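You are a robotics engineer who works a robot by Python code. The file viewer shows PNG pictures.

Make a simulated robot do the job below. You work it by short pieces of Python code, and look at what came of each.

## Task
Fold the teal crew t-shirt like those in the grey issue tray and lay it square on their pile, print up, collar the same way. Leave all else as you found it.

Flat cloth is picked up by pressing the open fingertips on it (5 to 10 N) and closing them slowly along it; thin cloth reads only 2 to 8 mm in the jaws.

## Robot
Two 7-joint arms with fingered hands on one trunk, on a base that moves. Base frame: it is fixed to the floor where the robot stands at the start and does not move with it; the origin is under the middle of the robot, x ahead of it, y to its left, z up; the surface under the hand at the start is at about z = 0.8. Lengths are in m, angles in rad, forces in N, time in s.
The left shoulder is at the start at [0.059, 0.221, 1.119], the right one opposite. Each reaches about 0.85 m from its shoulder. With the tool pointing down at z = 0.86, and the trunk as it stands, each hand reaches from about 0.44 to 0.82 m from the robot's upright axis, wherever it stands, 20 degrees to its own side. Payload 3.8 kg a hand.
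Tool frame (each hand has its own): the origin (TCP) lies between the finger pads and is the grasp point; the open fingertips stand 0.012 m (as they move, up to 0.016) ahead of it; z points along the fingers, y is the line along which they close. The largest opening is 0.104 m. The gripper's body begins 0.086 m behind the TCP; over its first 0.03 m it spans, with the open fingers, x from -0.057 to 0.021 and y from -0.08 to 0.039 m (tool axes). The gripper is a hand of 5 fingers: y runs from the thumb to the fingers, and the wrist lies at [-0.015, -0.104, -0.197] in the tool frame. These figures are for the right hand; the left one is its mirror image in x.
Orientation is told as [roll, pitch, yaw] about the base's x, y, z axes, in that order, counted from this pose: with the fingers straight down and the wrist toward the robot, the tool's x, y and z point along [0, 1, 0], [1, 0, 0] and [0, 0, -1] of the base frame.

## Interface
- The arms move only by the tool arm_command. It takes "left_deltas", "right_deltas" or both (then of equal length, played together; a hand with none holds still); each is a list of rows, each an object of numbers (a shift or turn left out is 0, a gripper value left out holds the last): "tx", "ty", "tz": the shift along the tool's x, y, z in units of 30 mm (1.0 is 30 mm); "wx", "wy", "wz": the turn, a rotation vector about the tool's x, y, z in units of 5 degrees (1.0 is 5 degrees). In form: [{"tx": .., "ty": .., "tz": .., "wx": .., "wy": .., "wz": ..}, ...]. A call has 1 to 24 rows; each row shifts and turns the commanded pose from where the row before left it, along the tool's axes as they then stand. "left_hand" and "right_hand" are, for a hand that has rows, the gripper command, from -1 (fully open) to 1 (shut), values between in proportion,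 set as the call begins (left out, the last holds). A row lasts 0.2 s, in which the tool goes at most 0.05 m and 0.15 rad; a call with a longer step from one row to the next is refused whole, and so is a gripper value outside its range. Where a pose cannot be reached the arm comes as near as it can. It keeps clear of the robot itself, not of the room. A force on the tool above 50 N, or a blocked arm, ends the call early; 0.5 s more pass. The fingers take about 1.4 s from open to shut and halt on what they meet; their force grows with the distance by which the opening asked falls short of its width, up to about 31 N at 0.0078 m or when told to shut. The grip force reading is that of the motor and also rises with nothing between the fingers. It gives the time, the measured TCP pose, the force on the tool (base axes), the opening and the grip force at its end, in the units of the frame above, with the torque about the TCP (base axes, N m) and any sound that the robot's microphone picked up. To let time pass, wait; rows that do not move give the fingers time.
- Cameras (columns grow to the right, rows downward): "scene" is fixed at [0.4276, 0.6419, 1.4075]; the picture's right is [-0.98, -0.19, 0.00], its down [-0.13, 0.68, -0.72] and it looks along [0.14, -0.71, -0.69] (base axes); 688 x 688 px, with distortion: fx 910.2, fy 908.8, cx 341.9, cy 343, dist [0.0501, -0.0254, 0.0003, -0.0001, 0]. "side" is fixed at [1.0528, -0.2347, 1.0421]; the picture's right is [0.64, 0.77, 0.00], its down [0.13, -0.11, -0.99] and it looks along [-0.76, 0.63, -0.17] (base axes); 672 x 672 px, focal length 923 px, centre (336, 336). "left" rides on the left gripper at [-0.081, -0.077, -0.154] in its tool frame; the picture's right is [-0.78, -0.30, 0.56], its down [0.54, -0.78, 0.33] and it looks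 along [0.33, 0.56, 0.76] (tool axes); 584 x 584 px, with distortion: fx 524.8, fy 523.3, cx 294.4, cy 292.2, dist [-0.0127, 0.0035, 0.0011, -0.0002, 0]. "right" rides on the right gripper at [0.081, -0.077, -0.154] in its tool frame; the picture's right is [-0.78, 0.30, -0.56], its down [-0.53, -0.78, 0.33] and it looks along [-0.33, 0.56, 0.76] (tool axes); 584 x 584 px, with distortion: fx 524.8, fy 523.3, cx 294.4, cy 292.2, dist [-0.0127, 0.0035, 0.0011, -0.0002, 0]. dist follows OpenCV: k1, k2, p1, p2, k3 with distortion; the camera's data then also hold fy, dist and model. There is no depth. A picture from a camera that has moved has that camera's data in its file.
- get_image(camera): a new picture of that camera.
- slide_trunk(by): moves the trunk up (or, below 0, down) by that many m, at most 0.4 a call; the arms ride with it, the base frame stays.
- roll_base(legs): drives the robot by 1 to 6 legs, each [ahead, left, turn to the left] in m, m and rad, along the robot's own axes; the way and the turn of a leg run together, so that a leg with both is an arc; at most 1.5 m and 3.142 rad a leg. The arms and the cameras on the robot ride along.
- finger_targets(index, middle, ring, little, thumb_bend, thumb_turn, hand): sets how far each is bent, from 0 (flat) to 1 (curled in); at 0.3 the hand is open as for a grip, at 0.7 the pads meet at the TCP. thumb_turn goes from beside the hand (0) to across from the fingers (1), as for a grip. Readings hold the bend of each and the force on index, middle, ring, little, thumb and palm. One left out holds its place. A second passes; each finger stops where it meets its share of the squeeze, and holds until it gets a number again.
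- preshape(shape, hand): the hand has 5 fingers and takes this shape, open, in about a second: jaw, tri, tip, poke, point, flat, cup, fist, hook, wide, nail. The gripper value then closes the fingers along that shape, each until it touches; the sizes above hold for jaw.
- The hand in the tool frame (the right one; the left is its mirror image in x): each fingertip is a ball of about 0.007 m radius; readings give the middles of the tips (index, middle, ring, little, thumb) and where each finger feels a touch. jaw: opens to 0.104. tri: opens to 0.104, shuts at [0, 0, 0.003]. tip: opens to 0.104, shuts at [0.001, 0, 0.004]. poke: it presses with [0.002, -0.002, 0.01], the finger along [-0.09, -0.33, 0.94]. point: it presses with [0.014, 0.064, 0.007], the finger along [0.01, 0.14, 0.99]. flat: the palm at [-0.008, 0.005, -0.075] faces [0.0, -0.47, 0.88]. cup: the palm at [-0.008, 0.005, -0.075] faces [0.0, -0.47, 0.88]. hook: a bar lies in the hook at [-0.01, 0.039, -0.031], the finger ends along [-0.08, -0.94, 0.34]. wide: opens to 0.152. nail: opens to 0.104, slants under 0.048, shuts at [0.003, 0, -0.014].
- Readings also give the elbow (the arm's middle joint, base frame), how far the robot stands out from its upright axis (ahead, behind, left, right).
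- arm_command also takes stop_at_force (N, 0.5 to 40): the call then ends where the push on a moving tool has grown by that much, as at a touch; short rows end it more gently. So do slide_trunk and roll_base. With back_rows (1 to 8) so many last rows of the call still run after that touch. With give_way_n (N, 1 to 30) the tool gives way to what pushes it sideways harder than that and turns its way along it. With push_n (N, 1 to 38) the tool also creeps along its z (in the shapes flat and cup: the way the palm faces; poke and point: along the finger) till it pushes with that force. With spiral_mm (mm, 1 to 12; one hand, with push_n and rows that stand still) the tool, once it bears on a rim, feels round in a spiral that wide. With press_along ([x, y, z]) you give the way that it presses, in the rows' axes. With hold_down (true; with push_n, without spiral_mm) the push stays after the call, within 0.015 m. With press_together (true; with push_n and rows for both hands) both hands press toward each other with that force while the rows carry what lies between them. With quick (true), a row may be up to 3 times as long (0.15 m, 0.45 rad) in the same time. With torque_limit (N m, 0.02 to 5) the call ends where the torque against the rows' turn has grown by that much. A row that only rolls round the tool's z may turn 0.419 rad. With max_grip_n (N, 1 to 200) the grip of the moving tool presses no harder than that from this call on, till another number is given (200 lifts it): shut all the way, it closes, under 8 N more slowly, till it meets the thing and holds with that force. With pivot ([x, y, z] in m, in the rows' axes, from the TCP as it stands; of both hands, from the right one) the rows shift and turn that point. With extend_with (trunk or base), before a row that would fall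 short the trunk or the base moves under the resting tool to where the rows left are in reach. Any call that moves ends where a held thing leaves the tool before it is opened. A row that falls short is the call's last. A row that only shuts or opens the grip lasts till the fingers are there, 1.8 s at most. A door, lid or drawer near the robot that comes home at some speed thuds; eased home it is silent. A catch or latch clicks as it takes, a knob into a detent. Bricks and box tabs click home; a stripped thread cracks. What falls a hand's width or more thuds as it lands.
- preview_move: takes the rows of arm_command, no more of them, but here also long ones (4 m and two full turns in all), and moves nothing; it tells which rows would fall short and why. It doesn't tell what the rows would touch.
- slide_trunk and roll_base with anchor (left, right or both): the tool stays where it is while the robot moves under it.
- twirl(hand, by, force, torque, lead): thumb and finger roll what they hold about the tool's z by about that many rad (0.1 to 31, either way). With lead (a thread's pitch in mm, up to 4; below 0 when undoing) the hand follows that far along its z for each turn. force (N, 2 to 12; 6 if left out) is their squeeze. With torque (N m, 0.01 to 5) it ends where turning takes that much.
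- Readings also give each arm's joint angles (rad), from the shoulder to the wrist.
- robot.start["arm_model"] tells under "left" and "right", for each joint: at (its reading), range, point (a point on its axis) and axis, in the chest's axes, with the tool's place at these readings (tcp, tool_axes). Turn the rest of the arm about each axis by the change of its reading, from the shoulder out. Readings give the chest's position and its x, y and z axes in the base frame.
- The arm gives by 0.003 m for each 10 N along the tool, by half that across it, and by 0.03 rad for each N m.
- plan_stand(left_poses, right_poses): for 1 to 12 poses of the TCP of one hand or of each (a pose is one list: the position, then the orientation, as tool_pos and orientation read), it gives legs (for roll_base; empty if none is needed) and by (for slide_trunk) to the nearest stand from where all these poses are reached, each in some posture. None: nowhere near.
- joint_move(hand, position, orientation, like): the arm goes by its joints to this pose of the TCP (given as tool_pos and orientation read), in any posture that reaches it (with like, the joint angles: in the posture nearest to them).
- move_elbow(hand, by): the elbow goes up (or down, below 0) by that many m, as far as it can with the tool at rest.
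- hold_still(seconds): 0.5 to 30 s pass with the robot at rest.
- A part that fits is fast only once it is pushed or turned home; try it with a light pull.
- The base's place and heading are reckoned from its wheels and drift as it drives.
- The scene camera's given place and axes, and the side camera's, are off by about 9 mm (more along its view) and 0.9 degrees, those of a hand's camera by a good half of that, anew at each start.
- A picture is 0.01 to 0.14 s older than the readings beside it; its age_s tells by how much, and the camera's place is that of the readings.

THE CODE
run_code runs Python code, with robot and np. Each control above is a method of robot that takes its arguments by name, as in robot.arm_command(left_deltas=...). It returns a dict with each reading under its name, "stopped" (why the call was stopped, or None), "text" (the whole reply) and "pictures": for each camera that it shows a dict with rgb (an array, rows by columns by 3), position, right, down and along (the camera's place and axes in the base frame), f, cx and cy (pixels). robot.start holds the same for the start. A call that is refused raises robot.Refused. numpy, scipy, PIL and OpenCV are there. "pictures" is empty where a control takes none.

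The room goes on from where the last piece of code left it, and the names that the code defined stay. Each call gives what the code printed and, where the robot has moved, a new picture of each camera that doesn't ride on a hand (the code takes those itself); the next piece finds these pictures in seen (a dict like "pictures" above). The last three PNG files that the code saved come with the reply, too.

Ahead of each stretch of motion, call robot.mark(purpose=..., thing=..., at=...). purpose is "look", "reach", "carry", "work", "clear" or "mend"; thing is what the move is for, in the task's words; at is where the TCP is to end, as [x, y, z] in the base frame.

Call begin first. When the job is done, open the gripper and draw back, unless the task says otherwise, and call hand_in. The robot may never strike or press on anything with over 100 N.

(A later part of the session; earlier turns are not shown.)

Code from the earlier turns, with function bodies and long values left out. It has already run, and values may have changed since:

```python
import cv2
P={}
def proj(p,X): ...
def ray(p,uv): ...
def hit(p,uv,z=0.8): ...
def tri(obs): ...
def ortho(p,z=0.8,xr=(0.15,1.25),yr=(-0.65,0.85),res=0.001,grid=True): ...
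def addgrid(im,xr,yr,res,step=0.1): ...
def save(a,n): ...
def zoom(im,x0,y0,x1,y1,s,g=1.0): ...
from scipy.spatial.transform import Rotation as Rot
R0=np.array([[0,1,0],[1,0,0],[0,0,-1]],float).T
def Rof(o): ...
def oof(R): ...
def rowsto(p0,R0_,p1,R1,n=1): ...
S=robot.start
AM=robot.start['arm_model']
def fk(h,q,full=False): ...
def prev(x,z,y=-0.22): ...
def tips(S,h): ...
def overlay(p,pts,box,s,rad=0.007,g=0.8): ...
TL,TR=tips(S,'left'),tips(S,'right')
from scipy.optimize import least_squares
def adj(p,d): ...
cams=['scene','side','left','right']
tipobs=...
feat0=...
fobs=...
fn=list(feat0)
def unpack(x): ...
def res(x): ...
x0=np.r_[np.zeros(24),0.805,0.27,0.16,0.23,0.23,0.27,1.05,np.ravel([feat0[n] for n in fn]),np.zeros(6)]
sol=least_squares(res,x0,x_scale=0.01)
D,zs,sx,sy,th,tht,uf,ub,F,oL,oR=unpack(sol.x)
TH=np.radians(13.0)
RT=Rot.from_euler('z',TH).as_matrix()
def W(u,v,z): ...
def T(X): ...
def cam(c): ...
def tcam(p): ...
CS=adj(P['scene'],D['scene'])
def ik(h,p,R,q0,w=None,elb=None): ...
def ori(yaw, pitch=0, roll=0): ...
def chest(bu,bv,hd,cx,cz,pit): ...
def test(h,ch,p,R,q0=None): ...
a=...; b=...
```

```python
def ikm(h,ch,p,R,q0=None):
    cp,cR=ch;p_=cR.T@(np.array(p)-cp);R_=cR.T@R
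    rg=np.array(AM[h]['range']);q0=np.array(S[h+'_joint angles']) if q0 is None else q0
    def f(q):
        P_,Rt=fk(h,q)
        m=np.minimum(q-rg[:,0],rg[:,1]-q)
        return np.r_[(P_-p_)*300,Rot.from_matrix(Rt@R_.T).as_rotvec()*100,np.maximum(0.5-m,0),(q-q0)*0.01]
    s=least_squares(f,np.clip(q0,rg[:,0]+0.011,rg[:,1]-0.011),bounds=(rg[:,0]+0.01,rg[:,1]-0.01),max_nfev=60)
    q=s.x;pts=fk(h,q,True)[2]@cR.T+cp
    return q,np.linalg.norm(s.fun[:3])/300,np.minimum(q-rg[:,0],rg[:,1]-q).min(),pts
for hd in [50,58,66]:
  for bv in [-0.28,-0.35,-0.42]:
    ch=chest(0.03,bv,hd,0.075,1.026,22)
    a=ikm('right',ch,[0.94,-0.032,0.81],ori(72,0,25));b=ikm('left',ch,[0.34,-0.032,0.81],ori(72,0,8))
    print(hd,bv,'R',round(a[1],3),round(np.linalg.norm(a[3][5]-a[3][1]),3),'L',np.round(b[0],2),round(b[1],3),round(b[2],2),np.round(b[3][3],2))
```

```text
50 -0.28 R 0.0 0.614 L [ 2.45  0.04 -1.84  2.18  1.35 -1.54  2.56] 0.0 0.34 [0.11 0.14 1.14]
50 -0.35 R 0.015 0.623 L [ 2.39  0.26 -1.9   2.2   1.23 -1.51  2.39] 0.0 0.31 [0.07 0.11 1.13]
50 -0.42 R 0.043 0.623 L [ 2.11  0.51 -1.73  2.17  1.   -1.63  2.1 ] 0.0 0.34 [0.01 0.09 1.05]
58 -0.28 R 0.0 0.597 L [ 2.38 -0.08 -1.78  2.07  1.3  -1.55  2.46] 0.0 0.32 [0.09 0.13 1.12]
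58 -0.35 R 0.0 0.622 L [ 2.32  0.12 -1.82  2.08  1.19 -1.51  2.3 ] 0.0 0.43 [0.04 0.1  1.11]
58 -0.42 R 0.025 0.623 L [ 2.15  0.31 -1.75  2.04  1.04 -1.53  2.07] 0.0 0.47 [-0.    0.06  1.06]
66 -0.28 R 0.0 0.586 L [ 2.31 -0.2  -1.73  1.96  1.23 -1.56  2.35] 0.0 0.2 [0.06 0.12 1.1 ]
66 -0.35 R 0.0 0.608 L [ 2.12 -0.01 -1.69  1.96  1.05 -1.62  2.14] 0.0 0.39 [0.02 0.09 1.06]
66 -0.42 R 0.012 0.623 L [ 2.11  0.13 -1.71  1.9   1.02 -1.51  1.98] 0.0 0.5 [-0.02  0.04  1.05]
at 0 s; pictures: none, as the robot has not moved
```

```python
ST={'r':S}
def upd(r):
    if 'left_tool_pos' in r: ST['r']=r
    return r
def base():
    x,y,h=ST['r']['robot x, y, heading'];p=T([x,y,0]);return p[0],p[1],np.degrees(h-TH)
def leg(u,v,hd,frm=None):
    bu,bv,bh=frm or base();t=np.radians(hd-bh)
    d=Rot.from_euler('z',-bh,degrees=True).apply([u-bu,v-bv,0])[:2]
    V=np.eye(2) if abs(t)<1e-6 else np.array([[np.sin(t),-(1-np.cos(t))],[1-np.cos(t),np.sin(t)]])/t
    a=np.linalg.solve(V,d);return [float(a[0]),float(a[1]),float(t)]
def pose(h):
    r=ST['r'];return T(r[h+'_tool_pos']),RT.T@Rof(r[h+'_orientation'])
def ypr(R):
    y,p,r=Rot.from_matrix(R@R0.T).as_euler('ZYX',degrees=True);return np.round([y,-p,-r],1)
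def show(r=None):
    r=r or ST['r']
    print('stopped',r.get('stopped'),'t',r.get('clock'),'base',np.round(base(),3),'trunk',r['trunk travel left (down, up)'],'chest',np.round(T(r['chest position']),3),'pitch',round(np.degrees(-np.arcsin(r['chest axes'][0][2])),1),'out',r['stands out'])
    for h in ['left','right']:
        p,R=pose(h)
        print(h,np.round(p,4),ypr(R),'F',np.round(T(r[h+'_force']),1),'gap',r[h+'_finger_gap'],'gf',r[h+'_finger_force'],r[h+'_finger forces'],'q',r[h+'_joint angles'],'elb',np.round(T(r[h+'_elbow']),2))
    for l in r['text'].split('\n'):
        if ':' not in l or 'sound' in l or 'heard' in l: print('  >',l)
L=leg(0.025,-0.31,60);print(L)
robot.mark(purpose='reach',thing='teal t-shirt (right shoulder and hem)',at=W(0.94,-0.032,0.81).tolist())
r=upd(robot.roll_base(legs=[L]));print(r['text']);show()
PL=cam('left');PR=cam('right')
save(np.hstack([PL['rgb'],PR['rgb']]),'h.png')
```

```text
[-0.10552125176827533, -0.3176760678637227, 1.2730903539558605]
clock: 3.4
left_tool_pos: [-0.1227, 0.1706, 0.9727]
left_orientation: [-0.007, -0.002, 1.253]
left_force: [0.0, -0.1, 0.0]
left_moment: [0.01, 0.0, 0.0]
left_finger_gap: 0.1038
left_finger_force: 0.0
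left_shape: jaw
left_bend: [0.3, 0.3, 0.3, 0.3, 0.3, 0.97]
left_finger forces: [0.1, 0.1, 0.0, 0.1, 0.0, 0.1]
left_fingertips: [[-0.0059, 0.058, 0.0022], [0.0105, 0.0586, 0.0045], [0.0275, 0.0597, 0.001], [0.0432, 0.0568, -0.0195], [-0.0004, -0.059, 0.0024]]
left_joint angles: [0.093, 0.747, 0.646, 2.484, 1.011, -1.869, 0.288]
left_elbow: [-0.2948, -0.0929, 0.9159]
right_tool_pos: [0.311, 0.2616, 0.9534]
right_orientation: [-0.006, 0.007, 1.251]
right_force: [-0.1, -0.1, 0.0]
right_moment: [0.01, -0.01, 0.0]
right_finger_gap: 0.1035
right_finger_force: 0.1
right_shape: jaw
right_bend: [0.3, 0.3, 0.3, 0.3, 0.3, 0.97]
right_finger forces: [0.0, 0.0, 0.1, 0.0, 0.0, 0.1]
right_fingertips: [[0.0072, 0.0575, 0.0028], [-0.0107, 0.0589, 0.0045], [-0.0273, 0.0584, 0.0001], [-0.0434, 0.0573, -0.0191], [0.0002, -0.059, 0.0026]]
right_joint angles: [1.372, 0.382, -1.025, 1.649, 0.663, -1.644, 0.963]
right_elbow: [0.4879, -0.0759, 1.0322]
trunk travel left (down, up): [-0.2, 0.256]
robot x, y, heading: [0.0938, -0.2904, 1.256]
stands out: [0.67, 0.33, 0.51, 0.38]
chest position: [0.1016, -0.2722, 1.1259]
chest axes: [[0.3061, 0.9364, -0.1718], [-0.9505, 0.3108, 0.0003], [0.0537, 0.1632, 0.9851]]
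cut short: leg 1
stopped None t 3.4 base [ 2.6000e-02 -3.0400e-01  5.8963e+01] trunk [-0.2, 0.256] chest [ 0.038 -0.288  1.126] pitch 9.9 out [0.67, 0.33, 0.51, 0.38]
left [-0.0812  0.1938  0.9727] [58.8  0.1  0.4] F [-0.  -0.1  0. ] gap 0.1038 gf 0.0 [0.1, 0.1, 0.0, 0.1, 0.0, 0.1] q [0.093, 0.747, 0.646, 2.484, 1.011, -1.869, 0.288] elb [-0.31 -0.02  0.92]
right [0.3619 0.1849 0.9534] [58.7 -0.4  0.3] F [-0.1 -0.1  0. ] gap 0.1035 gf 0.1 [0.0, 0.0, 0.1, 0.0, 0.0, 0.1] q [1.372, 0.382, -1.025, 1.649, 0.663, -1.644, 0.963] elb [ 0.46 -0.18  1.03]
at 3 s; pictures: scene, side, h.png
```

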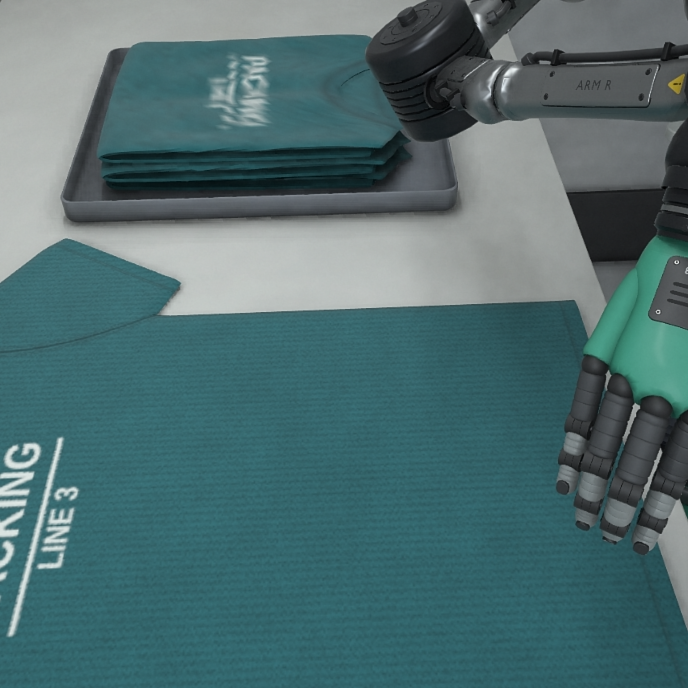

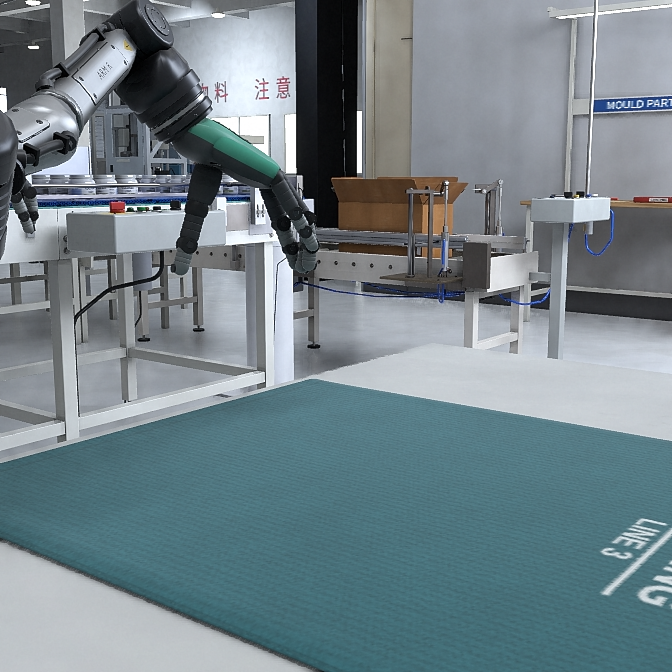

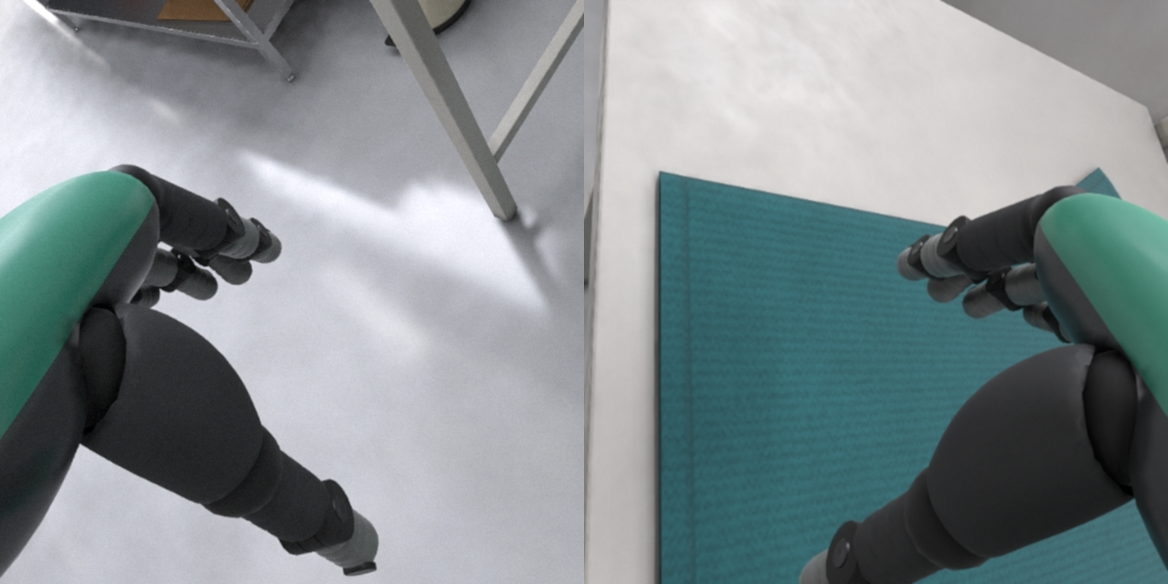

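```python
print({k:v for k,v in r.items() if k not in S and k!='pictures'})
print('hemL by right cam',T(hit(PR,(76.5,171.5),zs)),'model',T([sx,sy,zs])+np.array([0,0.245,0]))
print('sleeve tip?',T(hit(PR,(515.5,168),zs)))
print('leg foot',T(hit(PL,(505,215),0.0)))
print('table far-left corner',T(hit(PR,(563,105),0.8)),T(hit(PR,(358,0),0.8)))
C1=cam('scene')
def ort(p,z=0.805,ur=(0.2,1.1),vr=(-0.7,0.7),res=0.001,grid=True): return ortho(tcam(p),z,ur,vr,res,grid)
save(ort(C1,0.858,(0.38,0.88),(-0.72,-0.26),0.0005),'o1.png')
save(zoom(C1['rgb'],60,20,460,220,3.5,0.7),'z1.png')
save(ort(PR),'o2.png')
```

```text
{'cut short': 'leg 1'}
hemL by right cam [0.32151777 0.35324646 0.80451924] model [0.30758621 0.35006788 0.80451924]
sleeve tip? [0.85147528 0.46941615 0.80451924]
leg foot [0.34954288 0.61067973 0.        ]
table far-left corner [1.07188425 0.63700174 0.8       ] [0.63230153 0.64557367 0.8       ]
at 3 s; pictures: o1.png, z1.png, o2.png
```

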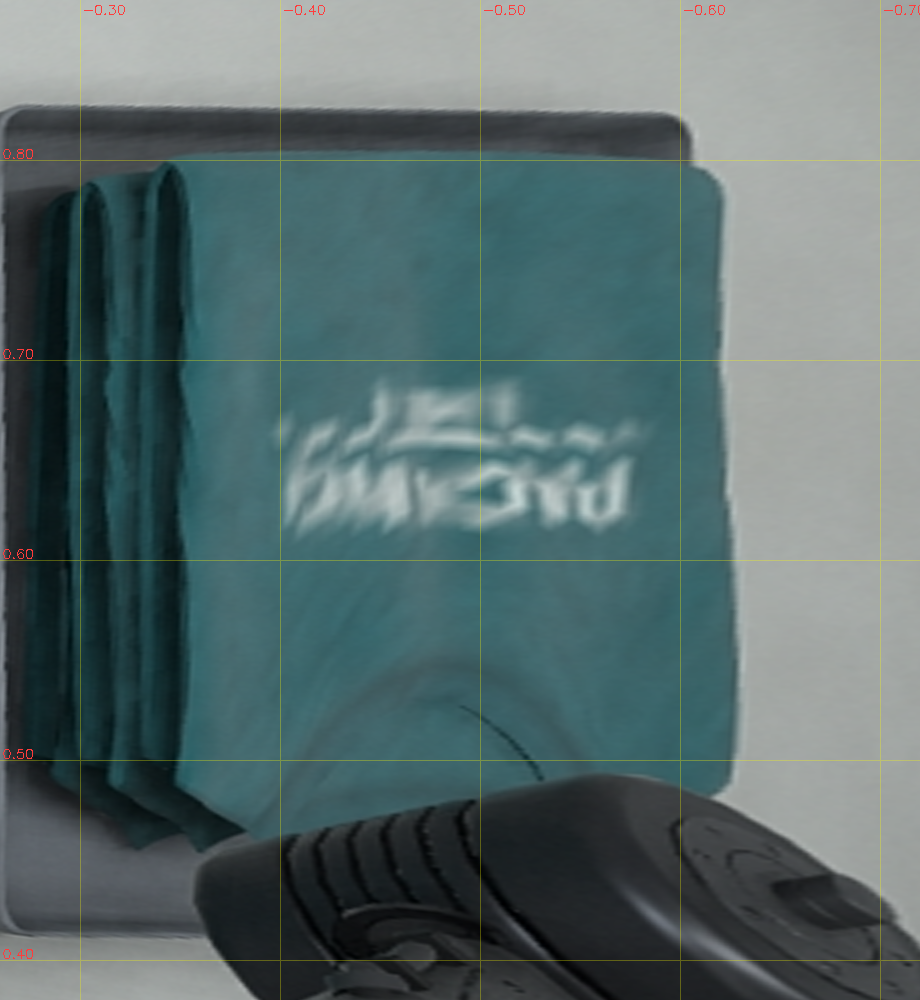

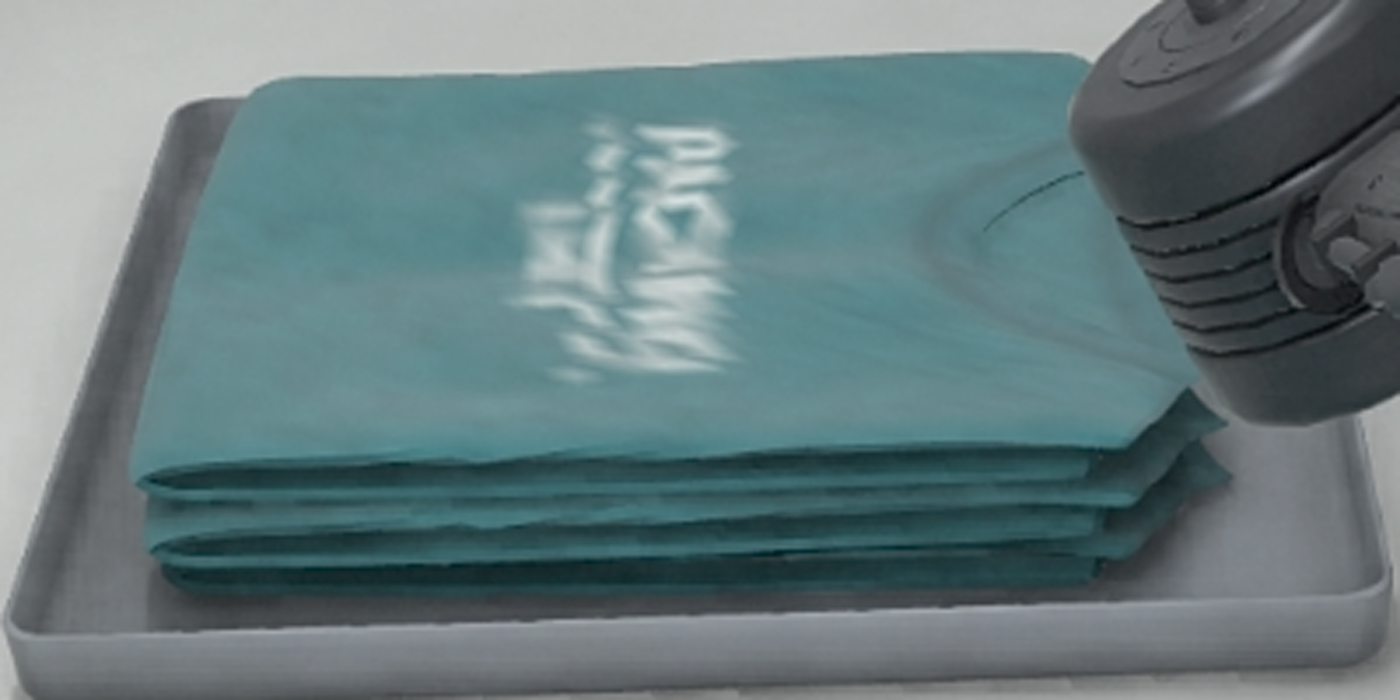

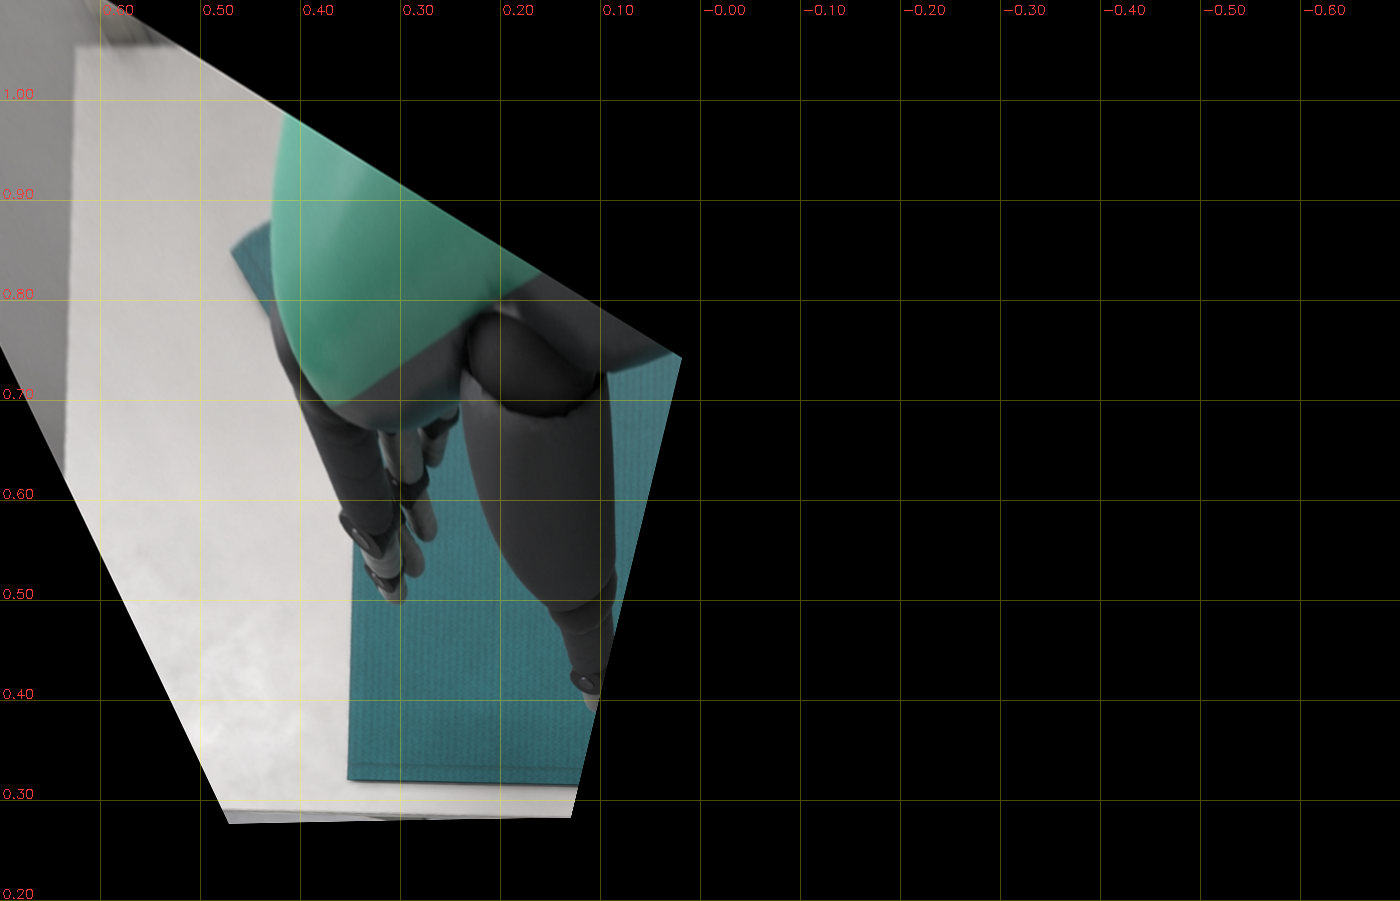

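```python
G=np.zeros(3)  # true = Rz(G0) odo + G1,G2  (table frame)
def Rz(a): return Rot.from_euler('z',a).as_matrix()
def T(X): return Rz(G[0])@(RT.T@np.asarray(X,float))+np.array([G[1],G[2],0])
def Tv(X): return Rz(G[0])@(RT.T@np.asarray(X,float))
def W(u,v,z): return RT@(Rz(-G[0])@(np.array([u,v,z])-np.array([G[1],G[2],0])))
def tc(p,hand):
    q=dict(p)
    if hand:
        q['position']=T(p['position'])
        for k in ['right','down','along']: q[k]=Tv(p[k])
    else:
        for k in ['position','right','down','along']: q[k]=RT.T@p[k]
    return q
RAW={}
def cam(c):
    p=robot.get_image(camera=c)['pictures'][c];RAW[c]=p
    return tc(adj(p,D[c]),c in('left','right'))
def recam(c): return tc(adj(RAW[c],D[c]),c in('left','right'))
def base():
    x,y,h=ST['r']['robot x, y, heading'];p=T([x,y,0]);return p[0],p[1],np.degrees(h-TH+G[0])
def pose(h):
    r=ST['r'];return T(r[h+'_tool_pos']),Rz(G[0])@RT.T@Rof(r[h+'_orientation'])
def tipsT(h):
    p,R=pose(h);return p+np.array(ST['r'][h+'_fingertips'])@R.T
def ort(p,z=0.805,ur=(0.2,1.1),vr=(-0.7,0.7),res=0.001,grid=True): return ortho(p,z,ur,vr,res,grid)
def show(r=None):
    r=r or ST['r'];np.set_printoptions(suppress=True,linewidth=200)
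    print('stopped',r.get('stopped'),'t',r.get('clock'),'base',np.round(base(),3),'trunk',r['trunk travel left (down, up)'],'chest',np.round(T(r['chest position']),3),'pitch',round(np.degrees(-np.arcsin(r['chest axes'][0][2])),1),'out',r['stands out'])
    for h in ['left','right']:
        p,R=pose(h)
        print(h,np.round(p,4),ypr(R),'F',np.round(Tv(r[h+'_force']),1),'gap',r[h+'_finger_gap'],'gf',r[h+'_finger_force'],r[h+'_finger forces'],'q',r[h+'_joint angles'],'elb',np.round(T(r[h+'_elbow']),2))
    ex={k:v for k,v in r.items() if k not in S}
    if ex: print('  extra',ex)
PR=cam('right');PL=cam('left');C1=cam('scene');C2=cam('side')
HC=RT.T@np.array([sx,sy,zs]);print(HC)
def f(g):
    G[:]=g;p=recam('right')
    r=list(hit(p,(76.5,171.5),zs)[:2]-(HC[:2]+[0,0.245]))
    r.append(hit(p,(76,583),zs)[0]-HC[0]);r.append(hit(p,(355,226),zs)[1]-HC[1]-0.245)
    r+=list(0.4*(hit(p,(515.5,168),zs)[:2]-(HC[:2]+[0.526,0.376])))
    return np.array(r)
s=least_squares(f,np.zeros(3));f(s.x);print(np.degrees(G[0]),G,np.round(s.fun,4));show()
a=overlay(C1,tipsT('right'),(520,450,688,570),6);b=overlay(C2,tipsT('right'),(160,200,328,300),6)
save(np.vstack([a,b]),'z1.png')
```

```text
[0.30758621 0.10506788 0.80451924]
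1.568086898589503 [ 0.02736828 -0.00447556 -0.01159993] [-0.0003  0.0002  0.0003 -0.0002  0.0001 -0.0001]
stopped None t 3.4 base [ 0.03  -0.315 60.532] trunk [-0.2, 0.256] chest [ 0.041 -0.299  1.126] pitch 9.9 out [0.67, 0.33, 0.51, 0.38]
left [-0.0909  0.1799  0.9727] [60.4  0.1  0.4] F [-0.  -0.1  0. ] gap 0.1038 gf 0.0 [0.1, 0.1, 0.0, 0.1, 0.0, 0.1] q [0.093, 0.747, 0.646, 2.484, 1.011, -1.869, 0.288] elb [-0.31 -0.04  0.92]
right [0.3522 0.1832 0.9534] [60.2 -0.4  0.3] F [-0.1 -0.1  0. ] gap 0.1035 gf 0.1 [0.0, 0.0, 0.1, 0.0, 0.0, 0.1] q [1.372, 0.382, -1.025, 1.649, 0.663, -1.644, 0.963] elb [ 0.46 -0.18  1.03]
  extra {'cut short': 'leg 1'}
at 3 s; pictures: z1.png
```

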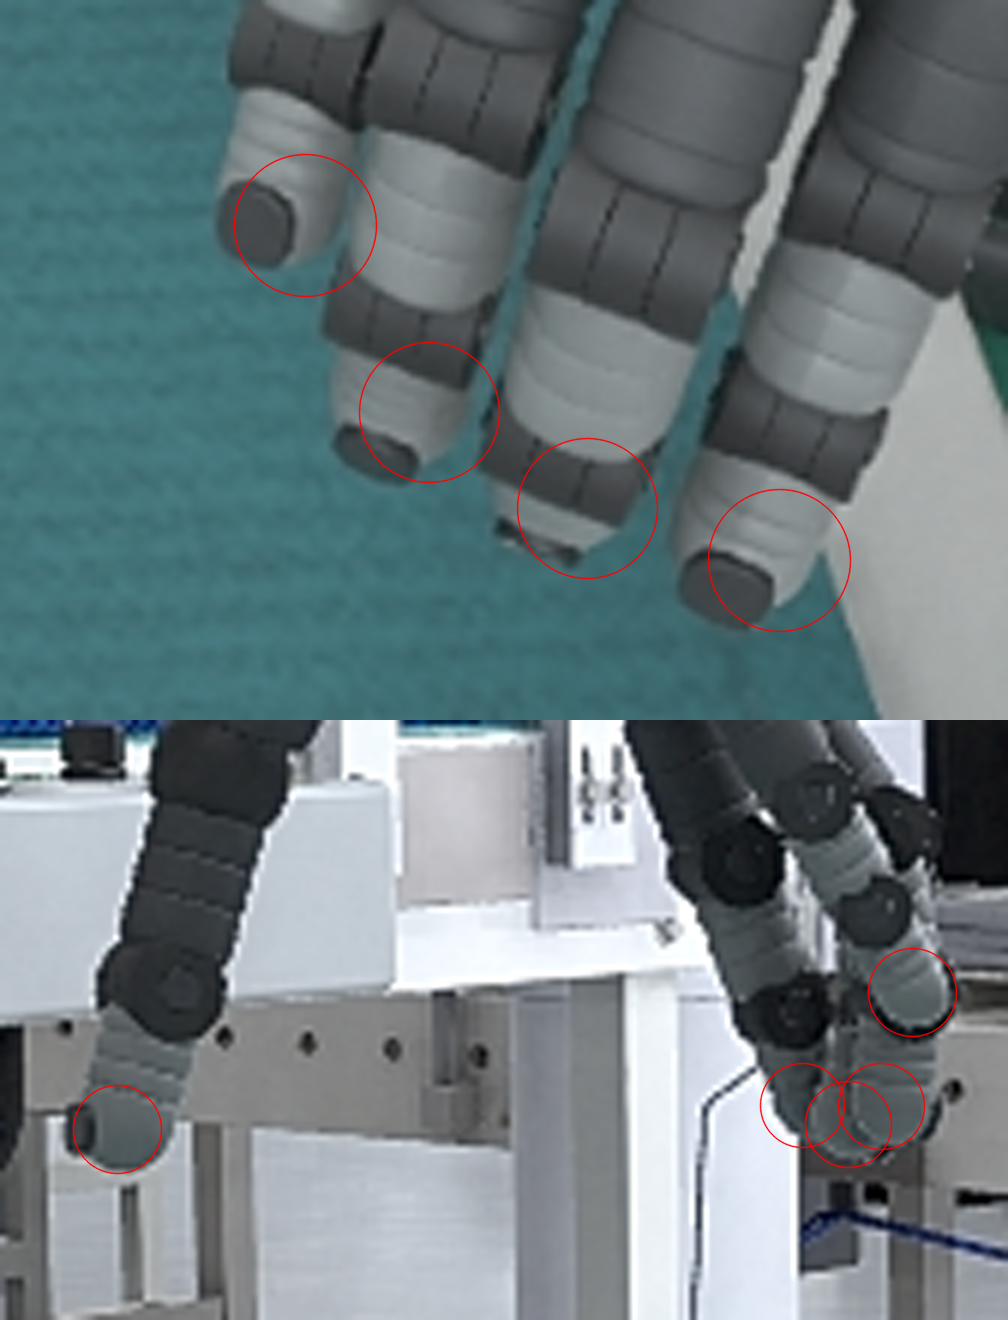

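```python
from scipy.interpolate import CubicSpline, PchipInterpolator
from scipy.spatial.transform import Slerp
def sample(h,wps,ts):
    p0,R0_=pose(h)
    Ps=np.array([p0]+[w[0] for w in wps],float);Rs=Rot.from_matrix([R0_]+[w[1] for w in wps])
    return Ps,Rs
def mkrows(paths,n=None,step=0.04,ang=0.12,ease=True,smooth=True,start=None):
    # paths: {hand:[(pos,R),...]} same number of waypoints for each hand
    data={};seg=None
    for h,w in paths.items():
        p0,R0_=(start or {}).get(h) or pose(h)
        Ps=np.array([p0]+[x[0] for x in w],float);Rs=Rot.from_matrix([R0_]+[x[1] for x in w])
        d=np.maximum(np.linalg.norm(np.diff(Ps,axis=0),axis=1)/step,(Rs[:-1].inv()*Rs[1:]).magnitude()/ang)
        seg=d if seg is None else np.maximum(seg,d);data[h]=(Ps,Rs)
    seg=np.maximum(seg,1e-3);t=np.r_[0,np.cumsum(seg)]
    n=n or int(np.ceil(t[-1]+(1 if ease else 0)))
    w=np.ones(n)
    if ease and n>2: w[0]=w[-1]=0.5
    s=np.r_[0,np.cumsum(w)]/w.sum()*t[-1];s[-1]=t[-1]
    out={}
    for h,(Ps,Rs) in data.items():
        pp=PchipInterpolator(t,Ps)(s) if smooth and len(t)>2 else np.array([np.interp(s,t,Ps[:,i]) for i in range(3)]).T
        rr=Slerp(t,Rs)(s).as_matrix();rows=[]
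        for i in range(n):
            tt=rr[i].T@(pp[i+1]-pp[i])/0.03;ww=Rot.from_matrix(rr[i].T@rr[i+1]).as_rotvec()/np.radians(5)
            rows.append(dict(zip(['tx','ty','tz','wx','wy','wz'],[round(float(a),5) for a in [*tt,*ww]])))
        out[h+'_deltas']=rows
    return out
def pv(rows):
    r=robot.preview_move(**rows);print(len(list(rows.values())[0]),'rows:',[l for l in r['text'].split('\n') if 'fingertips' not in l]);return r
def go(rows,**kw):
    r=upd(robot.arm_command(**rows,**kw));show();return r
rows=mkrows({'right':[([0.80,-0.032,0.99],ori(72,0,25))],'left':[([0.335,-0.032,0.99],ori(78,0,5))]})
pv(rows)
rows2=mkrows({'right':[([0.80,-0.032,0.96],ori(72,0,25))],'left':[([0.335,-0.032,0.94],ori(78,0,5))]})
pv(rows2)
```

```text
14 rows: ['left hand would fall short: row 2, 3, 4, 5, 6, 7, 8, 9, 10, 11, 12, 13, 14 (row 2: joint 4 at its end (1 is at the shoulder); short by 0.037 m and 0.017 rad; another posture of the arm reaches the last pose; with extend_with the robot looks for a place from which the rows are in reach)']
14 rows: ['left hand would fall short: row 2, 3, 4, 5, 6, 7, 8, 9, 10, 11, 12, 13, 14 (row 2: joint 4 at its end (1 is at the shoulder); short by 0.038 m and 0.017 rad; another posture of the arm reaches the last pose; with extend_with the robot looks for a place from which the rows are in reach)']
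at 3 s; pictures: scene, side
```

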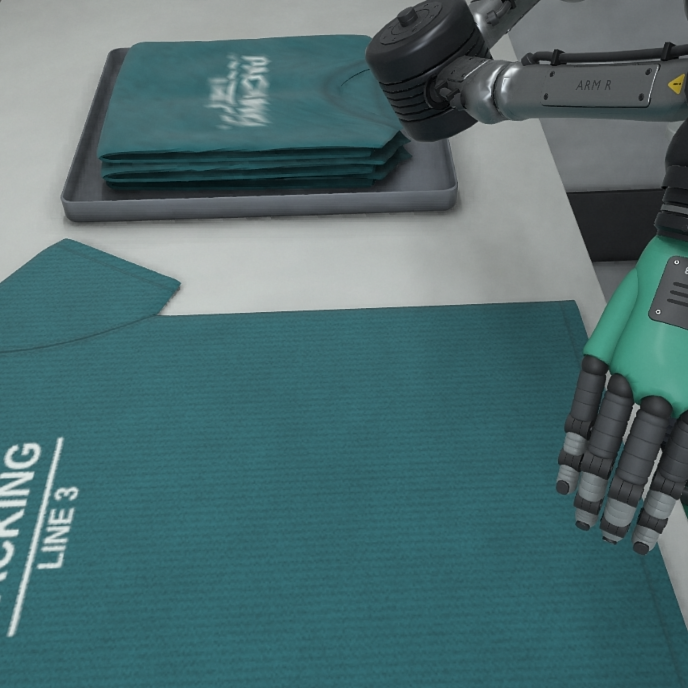

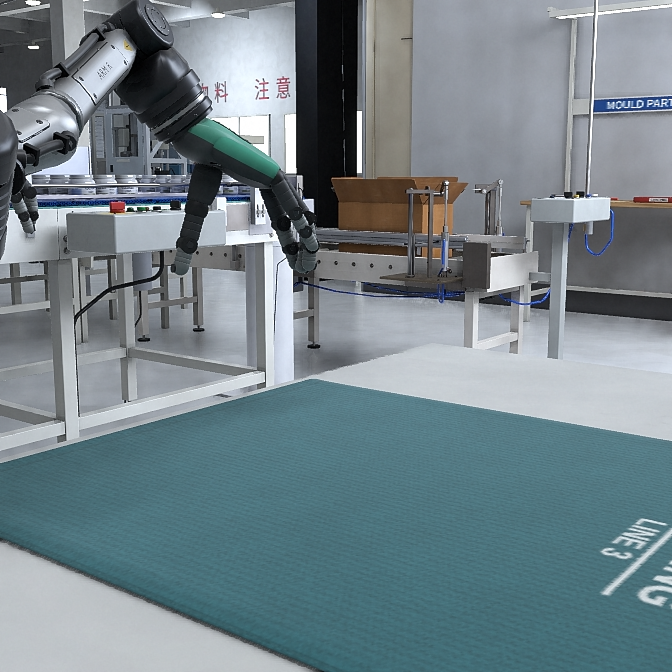

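```python
for zl in [0.99,0.95]:
  rows=mkrows({'right':[([0.50,0.11,0.97],ori(64,0,8)),([0.68,0.03,0.985],ori(68,0,17)),([0.80,-0.032,0.99],ori(72,0,25))],
             'left':[([0.08,0.20,0.97],ori(60,0,0)),([0.25,0.11,zl],ori(66,0,2)),([0.335,-0.032,zl],ori(78,0,5))]})
  pv(rows)
```

```text
15 rows: ['every row is in reach']
15 rows: ['every row is in reach']
at 3 s; pictures: scene, side
```

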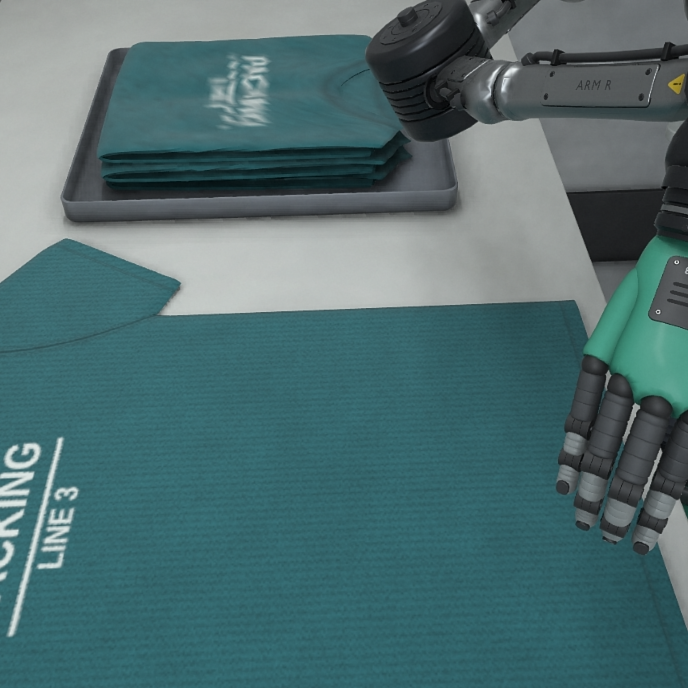

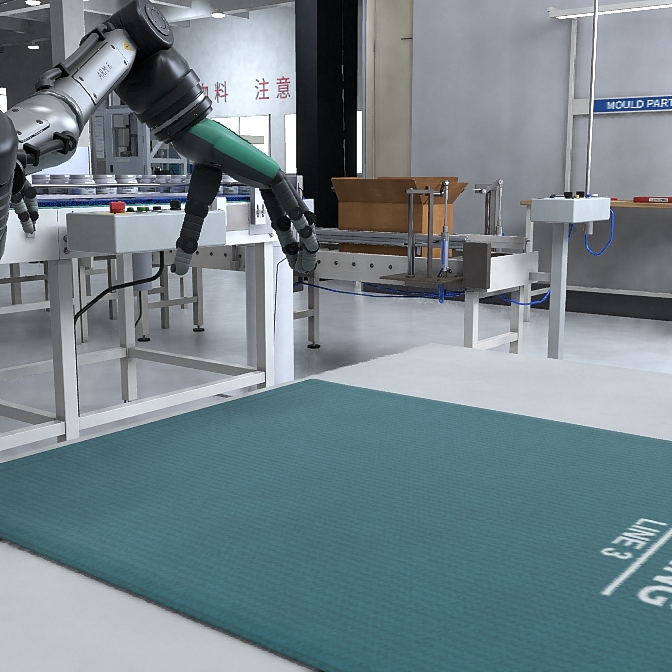

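```python
rows=mkrows({'right':[([0.50,0.11,0.96],ori(64,0,8)),([0.68,0.03,0.97],ori(68,0,17)),([0.82,-0.032,0.975],ori(72,0,25))],
             'left':[([0.08,0.20,0.97],ori(60,0,0)),([0.25,0.11,0.965],ori(66,0,2)),([0.335,-0.032,0.96],ori(78,0,5))]})
r=pv(rows)
if 'every row' in r['text']:
    go(rows,left_hand=-0.15,right_hand=-0.15)
    PL=cam('left');PR=cam('right')
    save(np.hstack([PL['rgb'],PR['rgb']]),'h.png')
```

```text
15 rows: ['every row is in reach']
stopped None t 7.0 base [ 0.03  -0.315 60.417] trunk [-0.2, 0.256] chest [ 0.041 -0.298  1.126] pitch 9.9 out [0.7, 0.33, 0.36, 0.58]
left [ 0.3346 -0.0322  0.9601] [78.2 -0.2  4.9] F [ 0.3  0.5 -0.2] gap 0.0579 gf 0.1 [0.0, 0.0, 0.0, 0.1, 0.1, 0.0] q [1.787, 0.017, -1.497, 1.871, 1.035, -1.902, 2.075] elb [0.03 0.09 1.14]
right [ 0.8199 -0.0323  0.9742] [72.  -0.  24.9] F [-0.   0.3 -0.3] gap 0.06 gf 0.0 [0.0, 0.1, 0.0, 0.1, 0.0, 0.0] q [1.325, 1.121, -0.827, 1.243, 1.031, -1.126, -0.316] elb [ 0.54 -0.38  1.08]
  extra {"left joints allow a turn about the tool's z of": [4.712, -1.222], "right joints allow a turn about the tool's z of": [2.269, -0.698]}
at 7 s; pictures: scene, side, h.png
```

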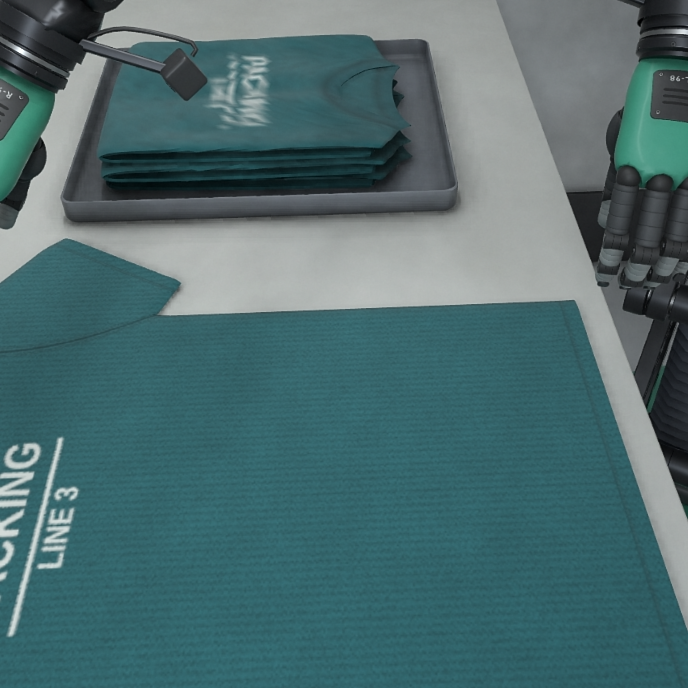

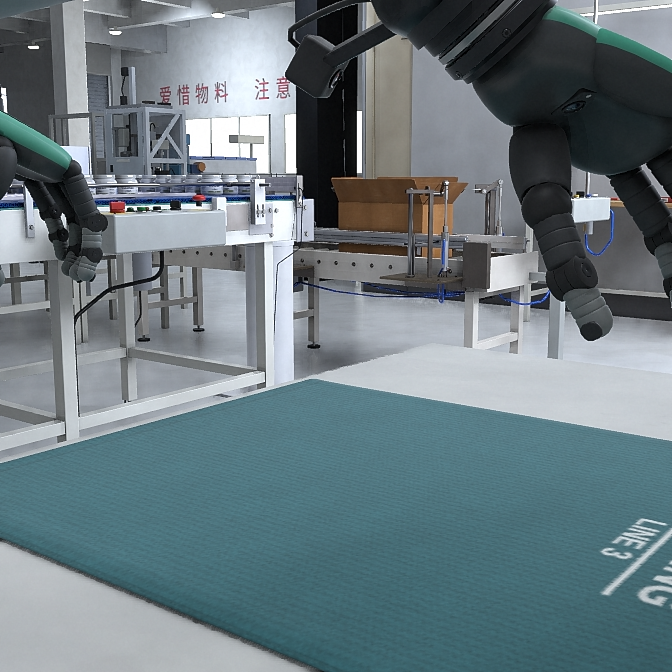

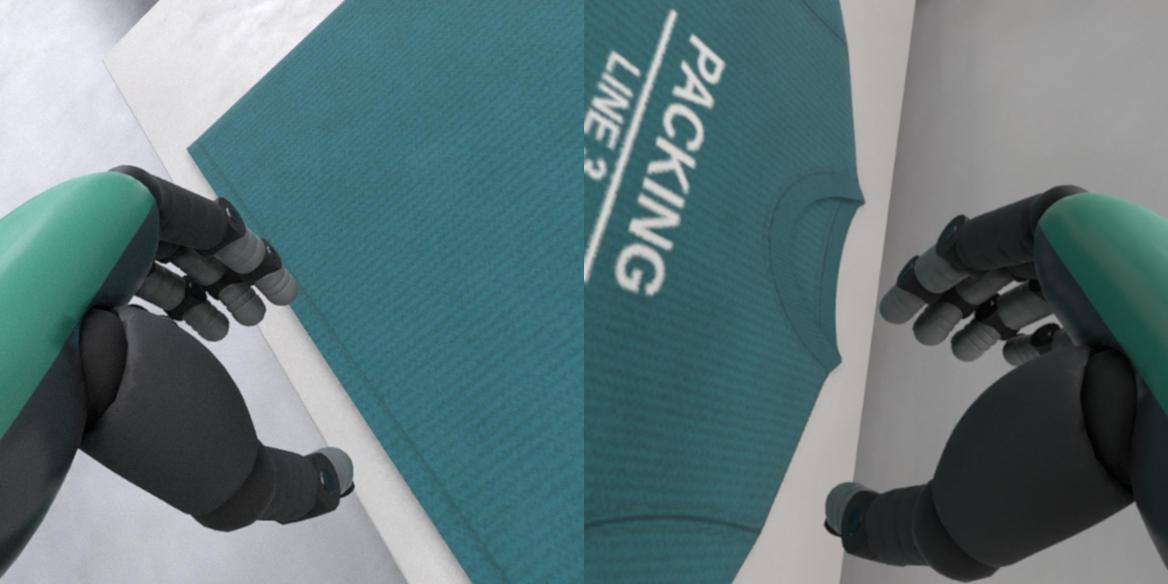

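```python
C1=cam('scene');C1_pile=C1
a=ort(PR,0.805,(0.7,1.1),(-0.2,0.4),0.0005);save(a,'o1.png')
b=ort(PL,0.805,(0.25,0.65),(-0.2,0.4),0.0005);save(b,'o2.png')
save(np.hstack([zoom(C1['rgb'],560,230,688,530,3,0.5),zoom(PR['rgb'],150,140,330,440,3,0.7)]),'z1.png')
for uv in [(625,300),(650,410),(688,500)]:
    print([np.round(hit(C1,uv,z),2).tolist() for z in (0.8,0.6,0.4,0.2)])
```

```text
[[0.26, -0.14, 0.8], [0.16, -0.37, 0.6], [0.06, -0.59, 0.4], [-0.04, -0.82, 0.2]]
[[0.27, 0.0, 0.8], [0.18, -0.17, 0.6], [0.08, -0.35, 0.4], [-0.01, -0.52, 0.2]]
[[0.27, 0.1, 0.8], [0.18, -0.04, 0.6], [0.08, -0.19, 0.4], [-0.02, -0.33, 0.2]]
at 7 s; pictures: o1.png, o2.png, z1.png
```

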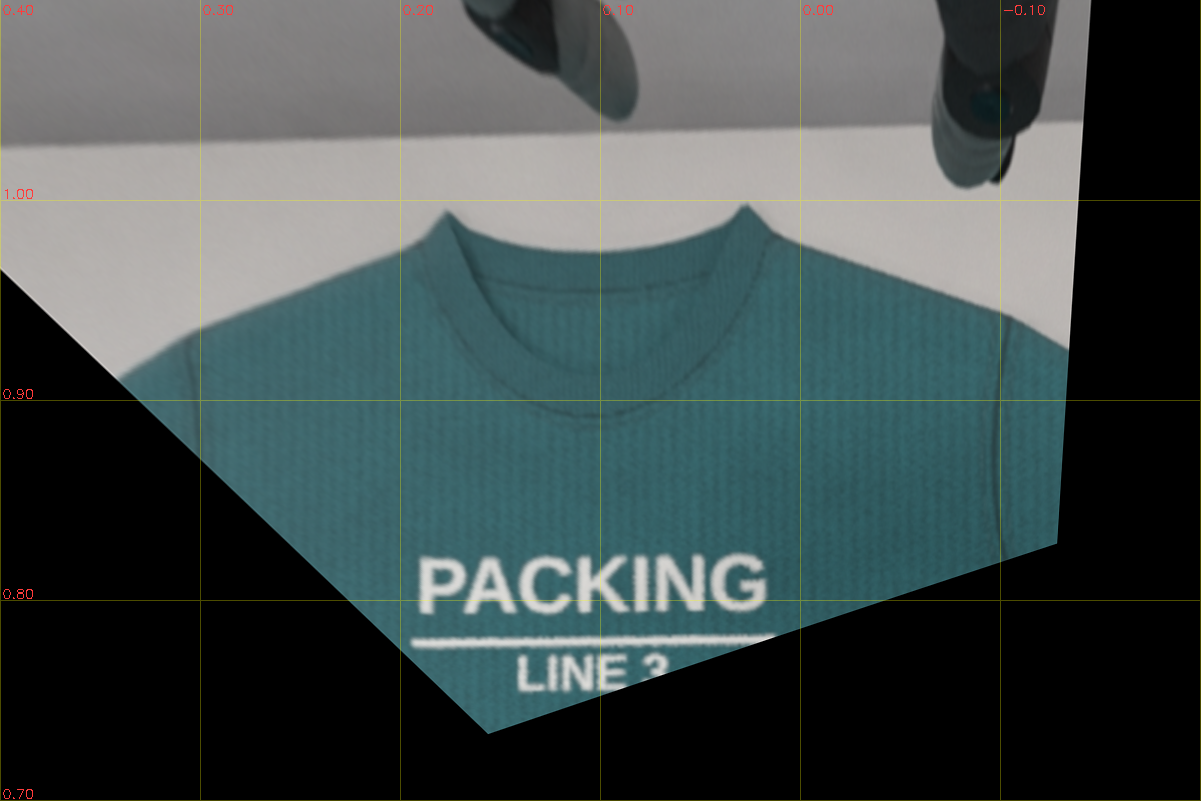

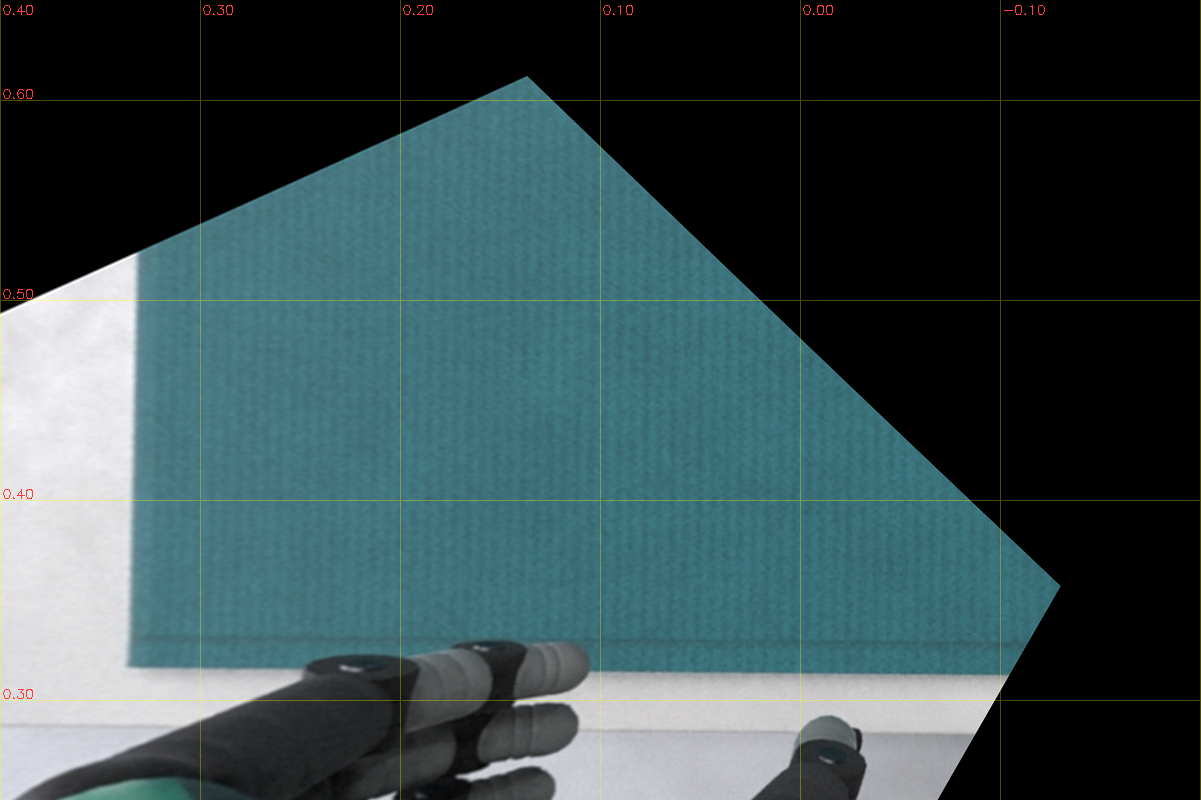

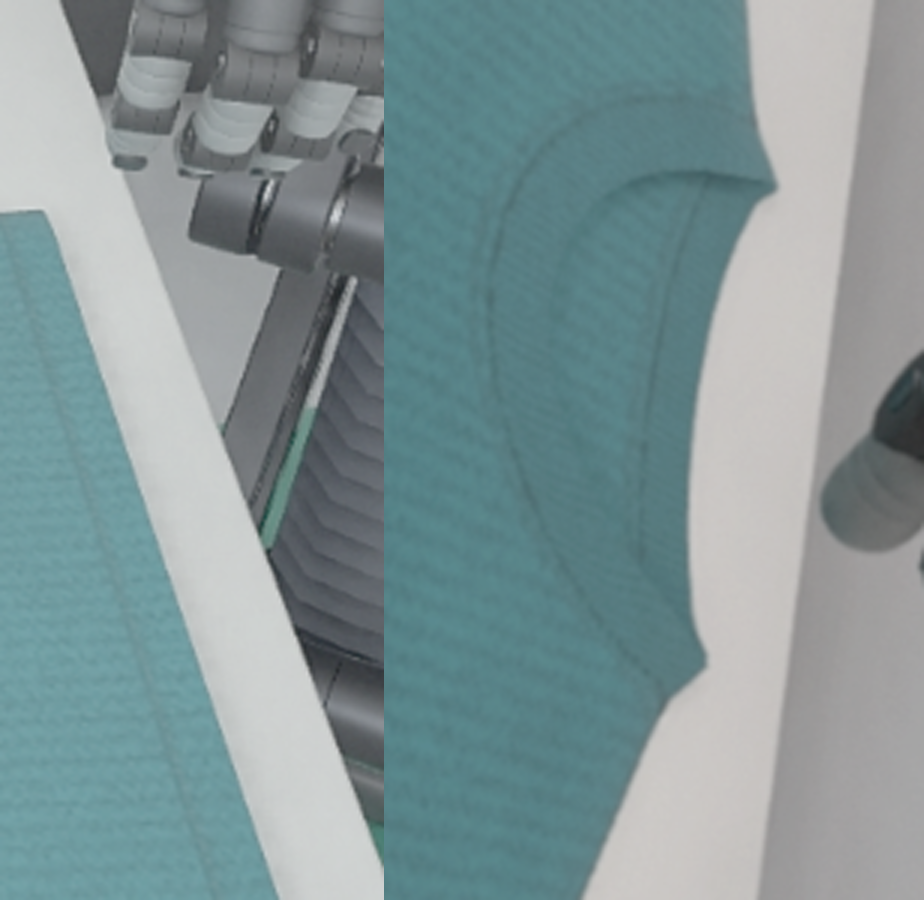

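```python
VIEWS={'L1':RAW['left'],'R1':RAW['right']}
r=upd(robot.slide_trunk(by=-0.1));show()
PL=cam('left');PR=cam('right');VIEWS['L2']=RAW['left'];VIEWS['R2']=RAW['right']
save(cv2.resize(np.hstack([PL['rgb'],PR['rgb']]),None,fx=1.5,fy=1.5,interpolation=cv2.INTER_CUBIC),'h.png')
for u,yw,rl in [(0.935,72,25),(0.935,80,25),(0.935,72,15),(0.935,80,20),(0.935,90,25),(0.96,72,25)]:
    print(u,yw,rl,end=' ');pv(mkrows({'right':[([u,-0.034,0.81],ori(yw,0,rl))],'left':[([0.335,-0.032,0.81],ori(85,0,5))]}))
```

```text
stopped None t 8.8 base [ 0.03  -0.315 60.417] trunk [-0.1, 0.356] chest [ 0.062 -0.26   1.014] pitch 18.9 out [0.7, 0.33, 0.36, 0.58]
left [ 0.3343 -0.0332  0.8615] [77.9 -0.1  5.1] F [0.7 0.3 0.2] gap 0.0579 gf 0.1 [0.1, 0.1, 0.1, 0.0, 0.0, 0.0] q [1.95, -0.024, -1.433, 1.958, 1.087, -2.016, 2.162] elb [0.06 0.12 1.02]
right [ 0.8195 -0.0332  0.8768] [71.9  0.1 24.8] F [ 0.2 -0.4  0. ] gap 0.06 gf 0.0 [0.1, 0.0, 0.0, 0.0, 0.0, 0.0] q [1.141, 1.127, -0.335, 1.443, 0.929, -1.3, -0.344] elb [ 0.56 -0.36  0.93]
0.935 72 25 5 rows: ['every row is in reach']
0.935 80 25 5 rows: ['every row is in reach']
0.935 72 15 5 rows: ['right hand would fall short: row 5 (row 5: the arm is stretched; short by 0.01 m and 0.017 rad; the last pose is in reach with the trunk moved by -0.05 m; with extend_with the robot looks for a place from which the rows are in reach)']
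0.935 80 20 5 rows: ['right hand would fall short: row 5 (row 5: the arm is stretched; short by 0.005 m and 0.0 rad; the last pose is in reach with the trunk moved by -0.05 m; with extend_with the robot looks for a place from which the rows are in reach)']
0.935 90 25 5 rows: ['every row is in reach']
0.96 72 25 5 rows: ['right hand would fall short: row 5 (row 5: the arm is stretched; short by 0.008 m and 0.0 rad; the last pose is in reach with the trunk moved by -0.05 m; with extend_with the robot looks for a place from which the rows are in reach)']
at 9 s; pictures: scene, side, h.png
```

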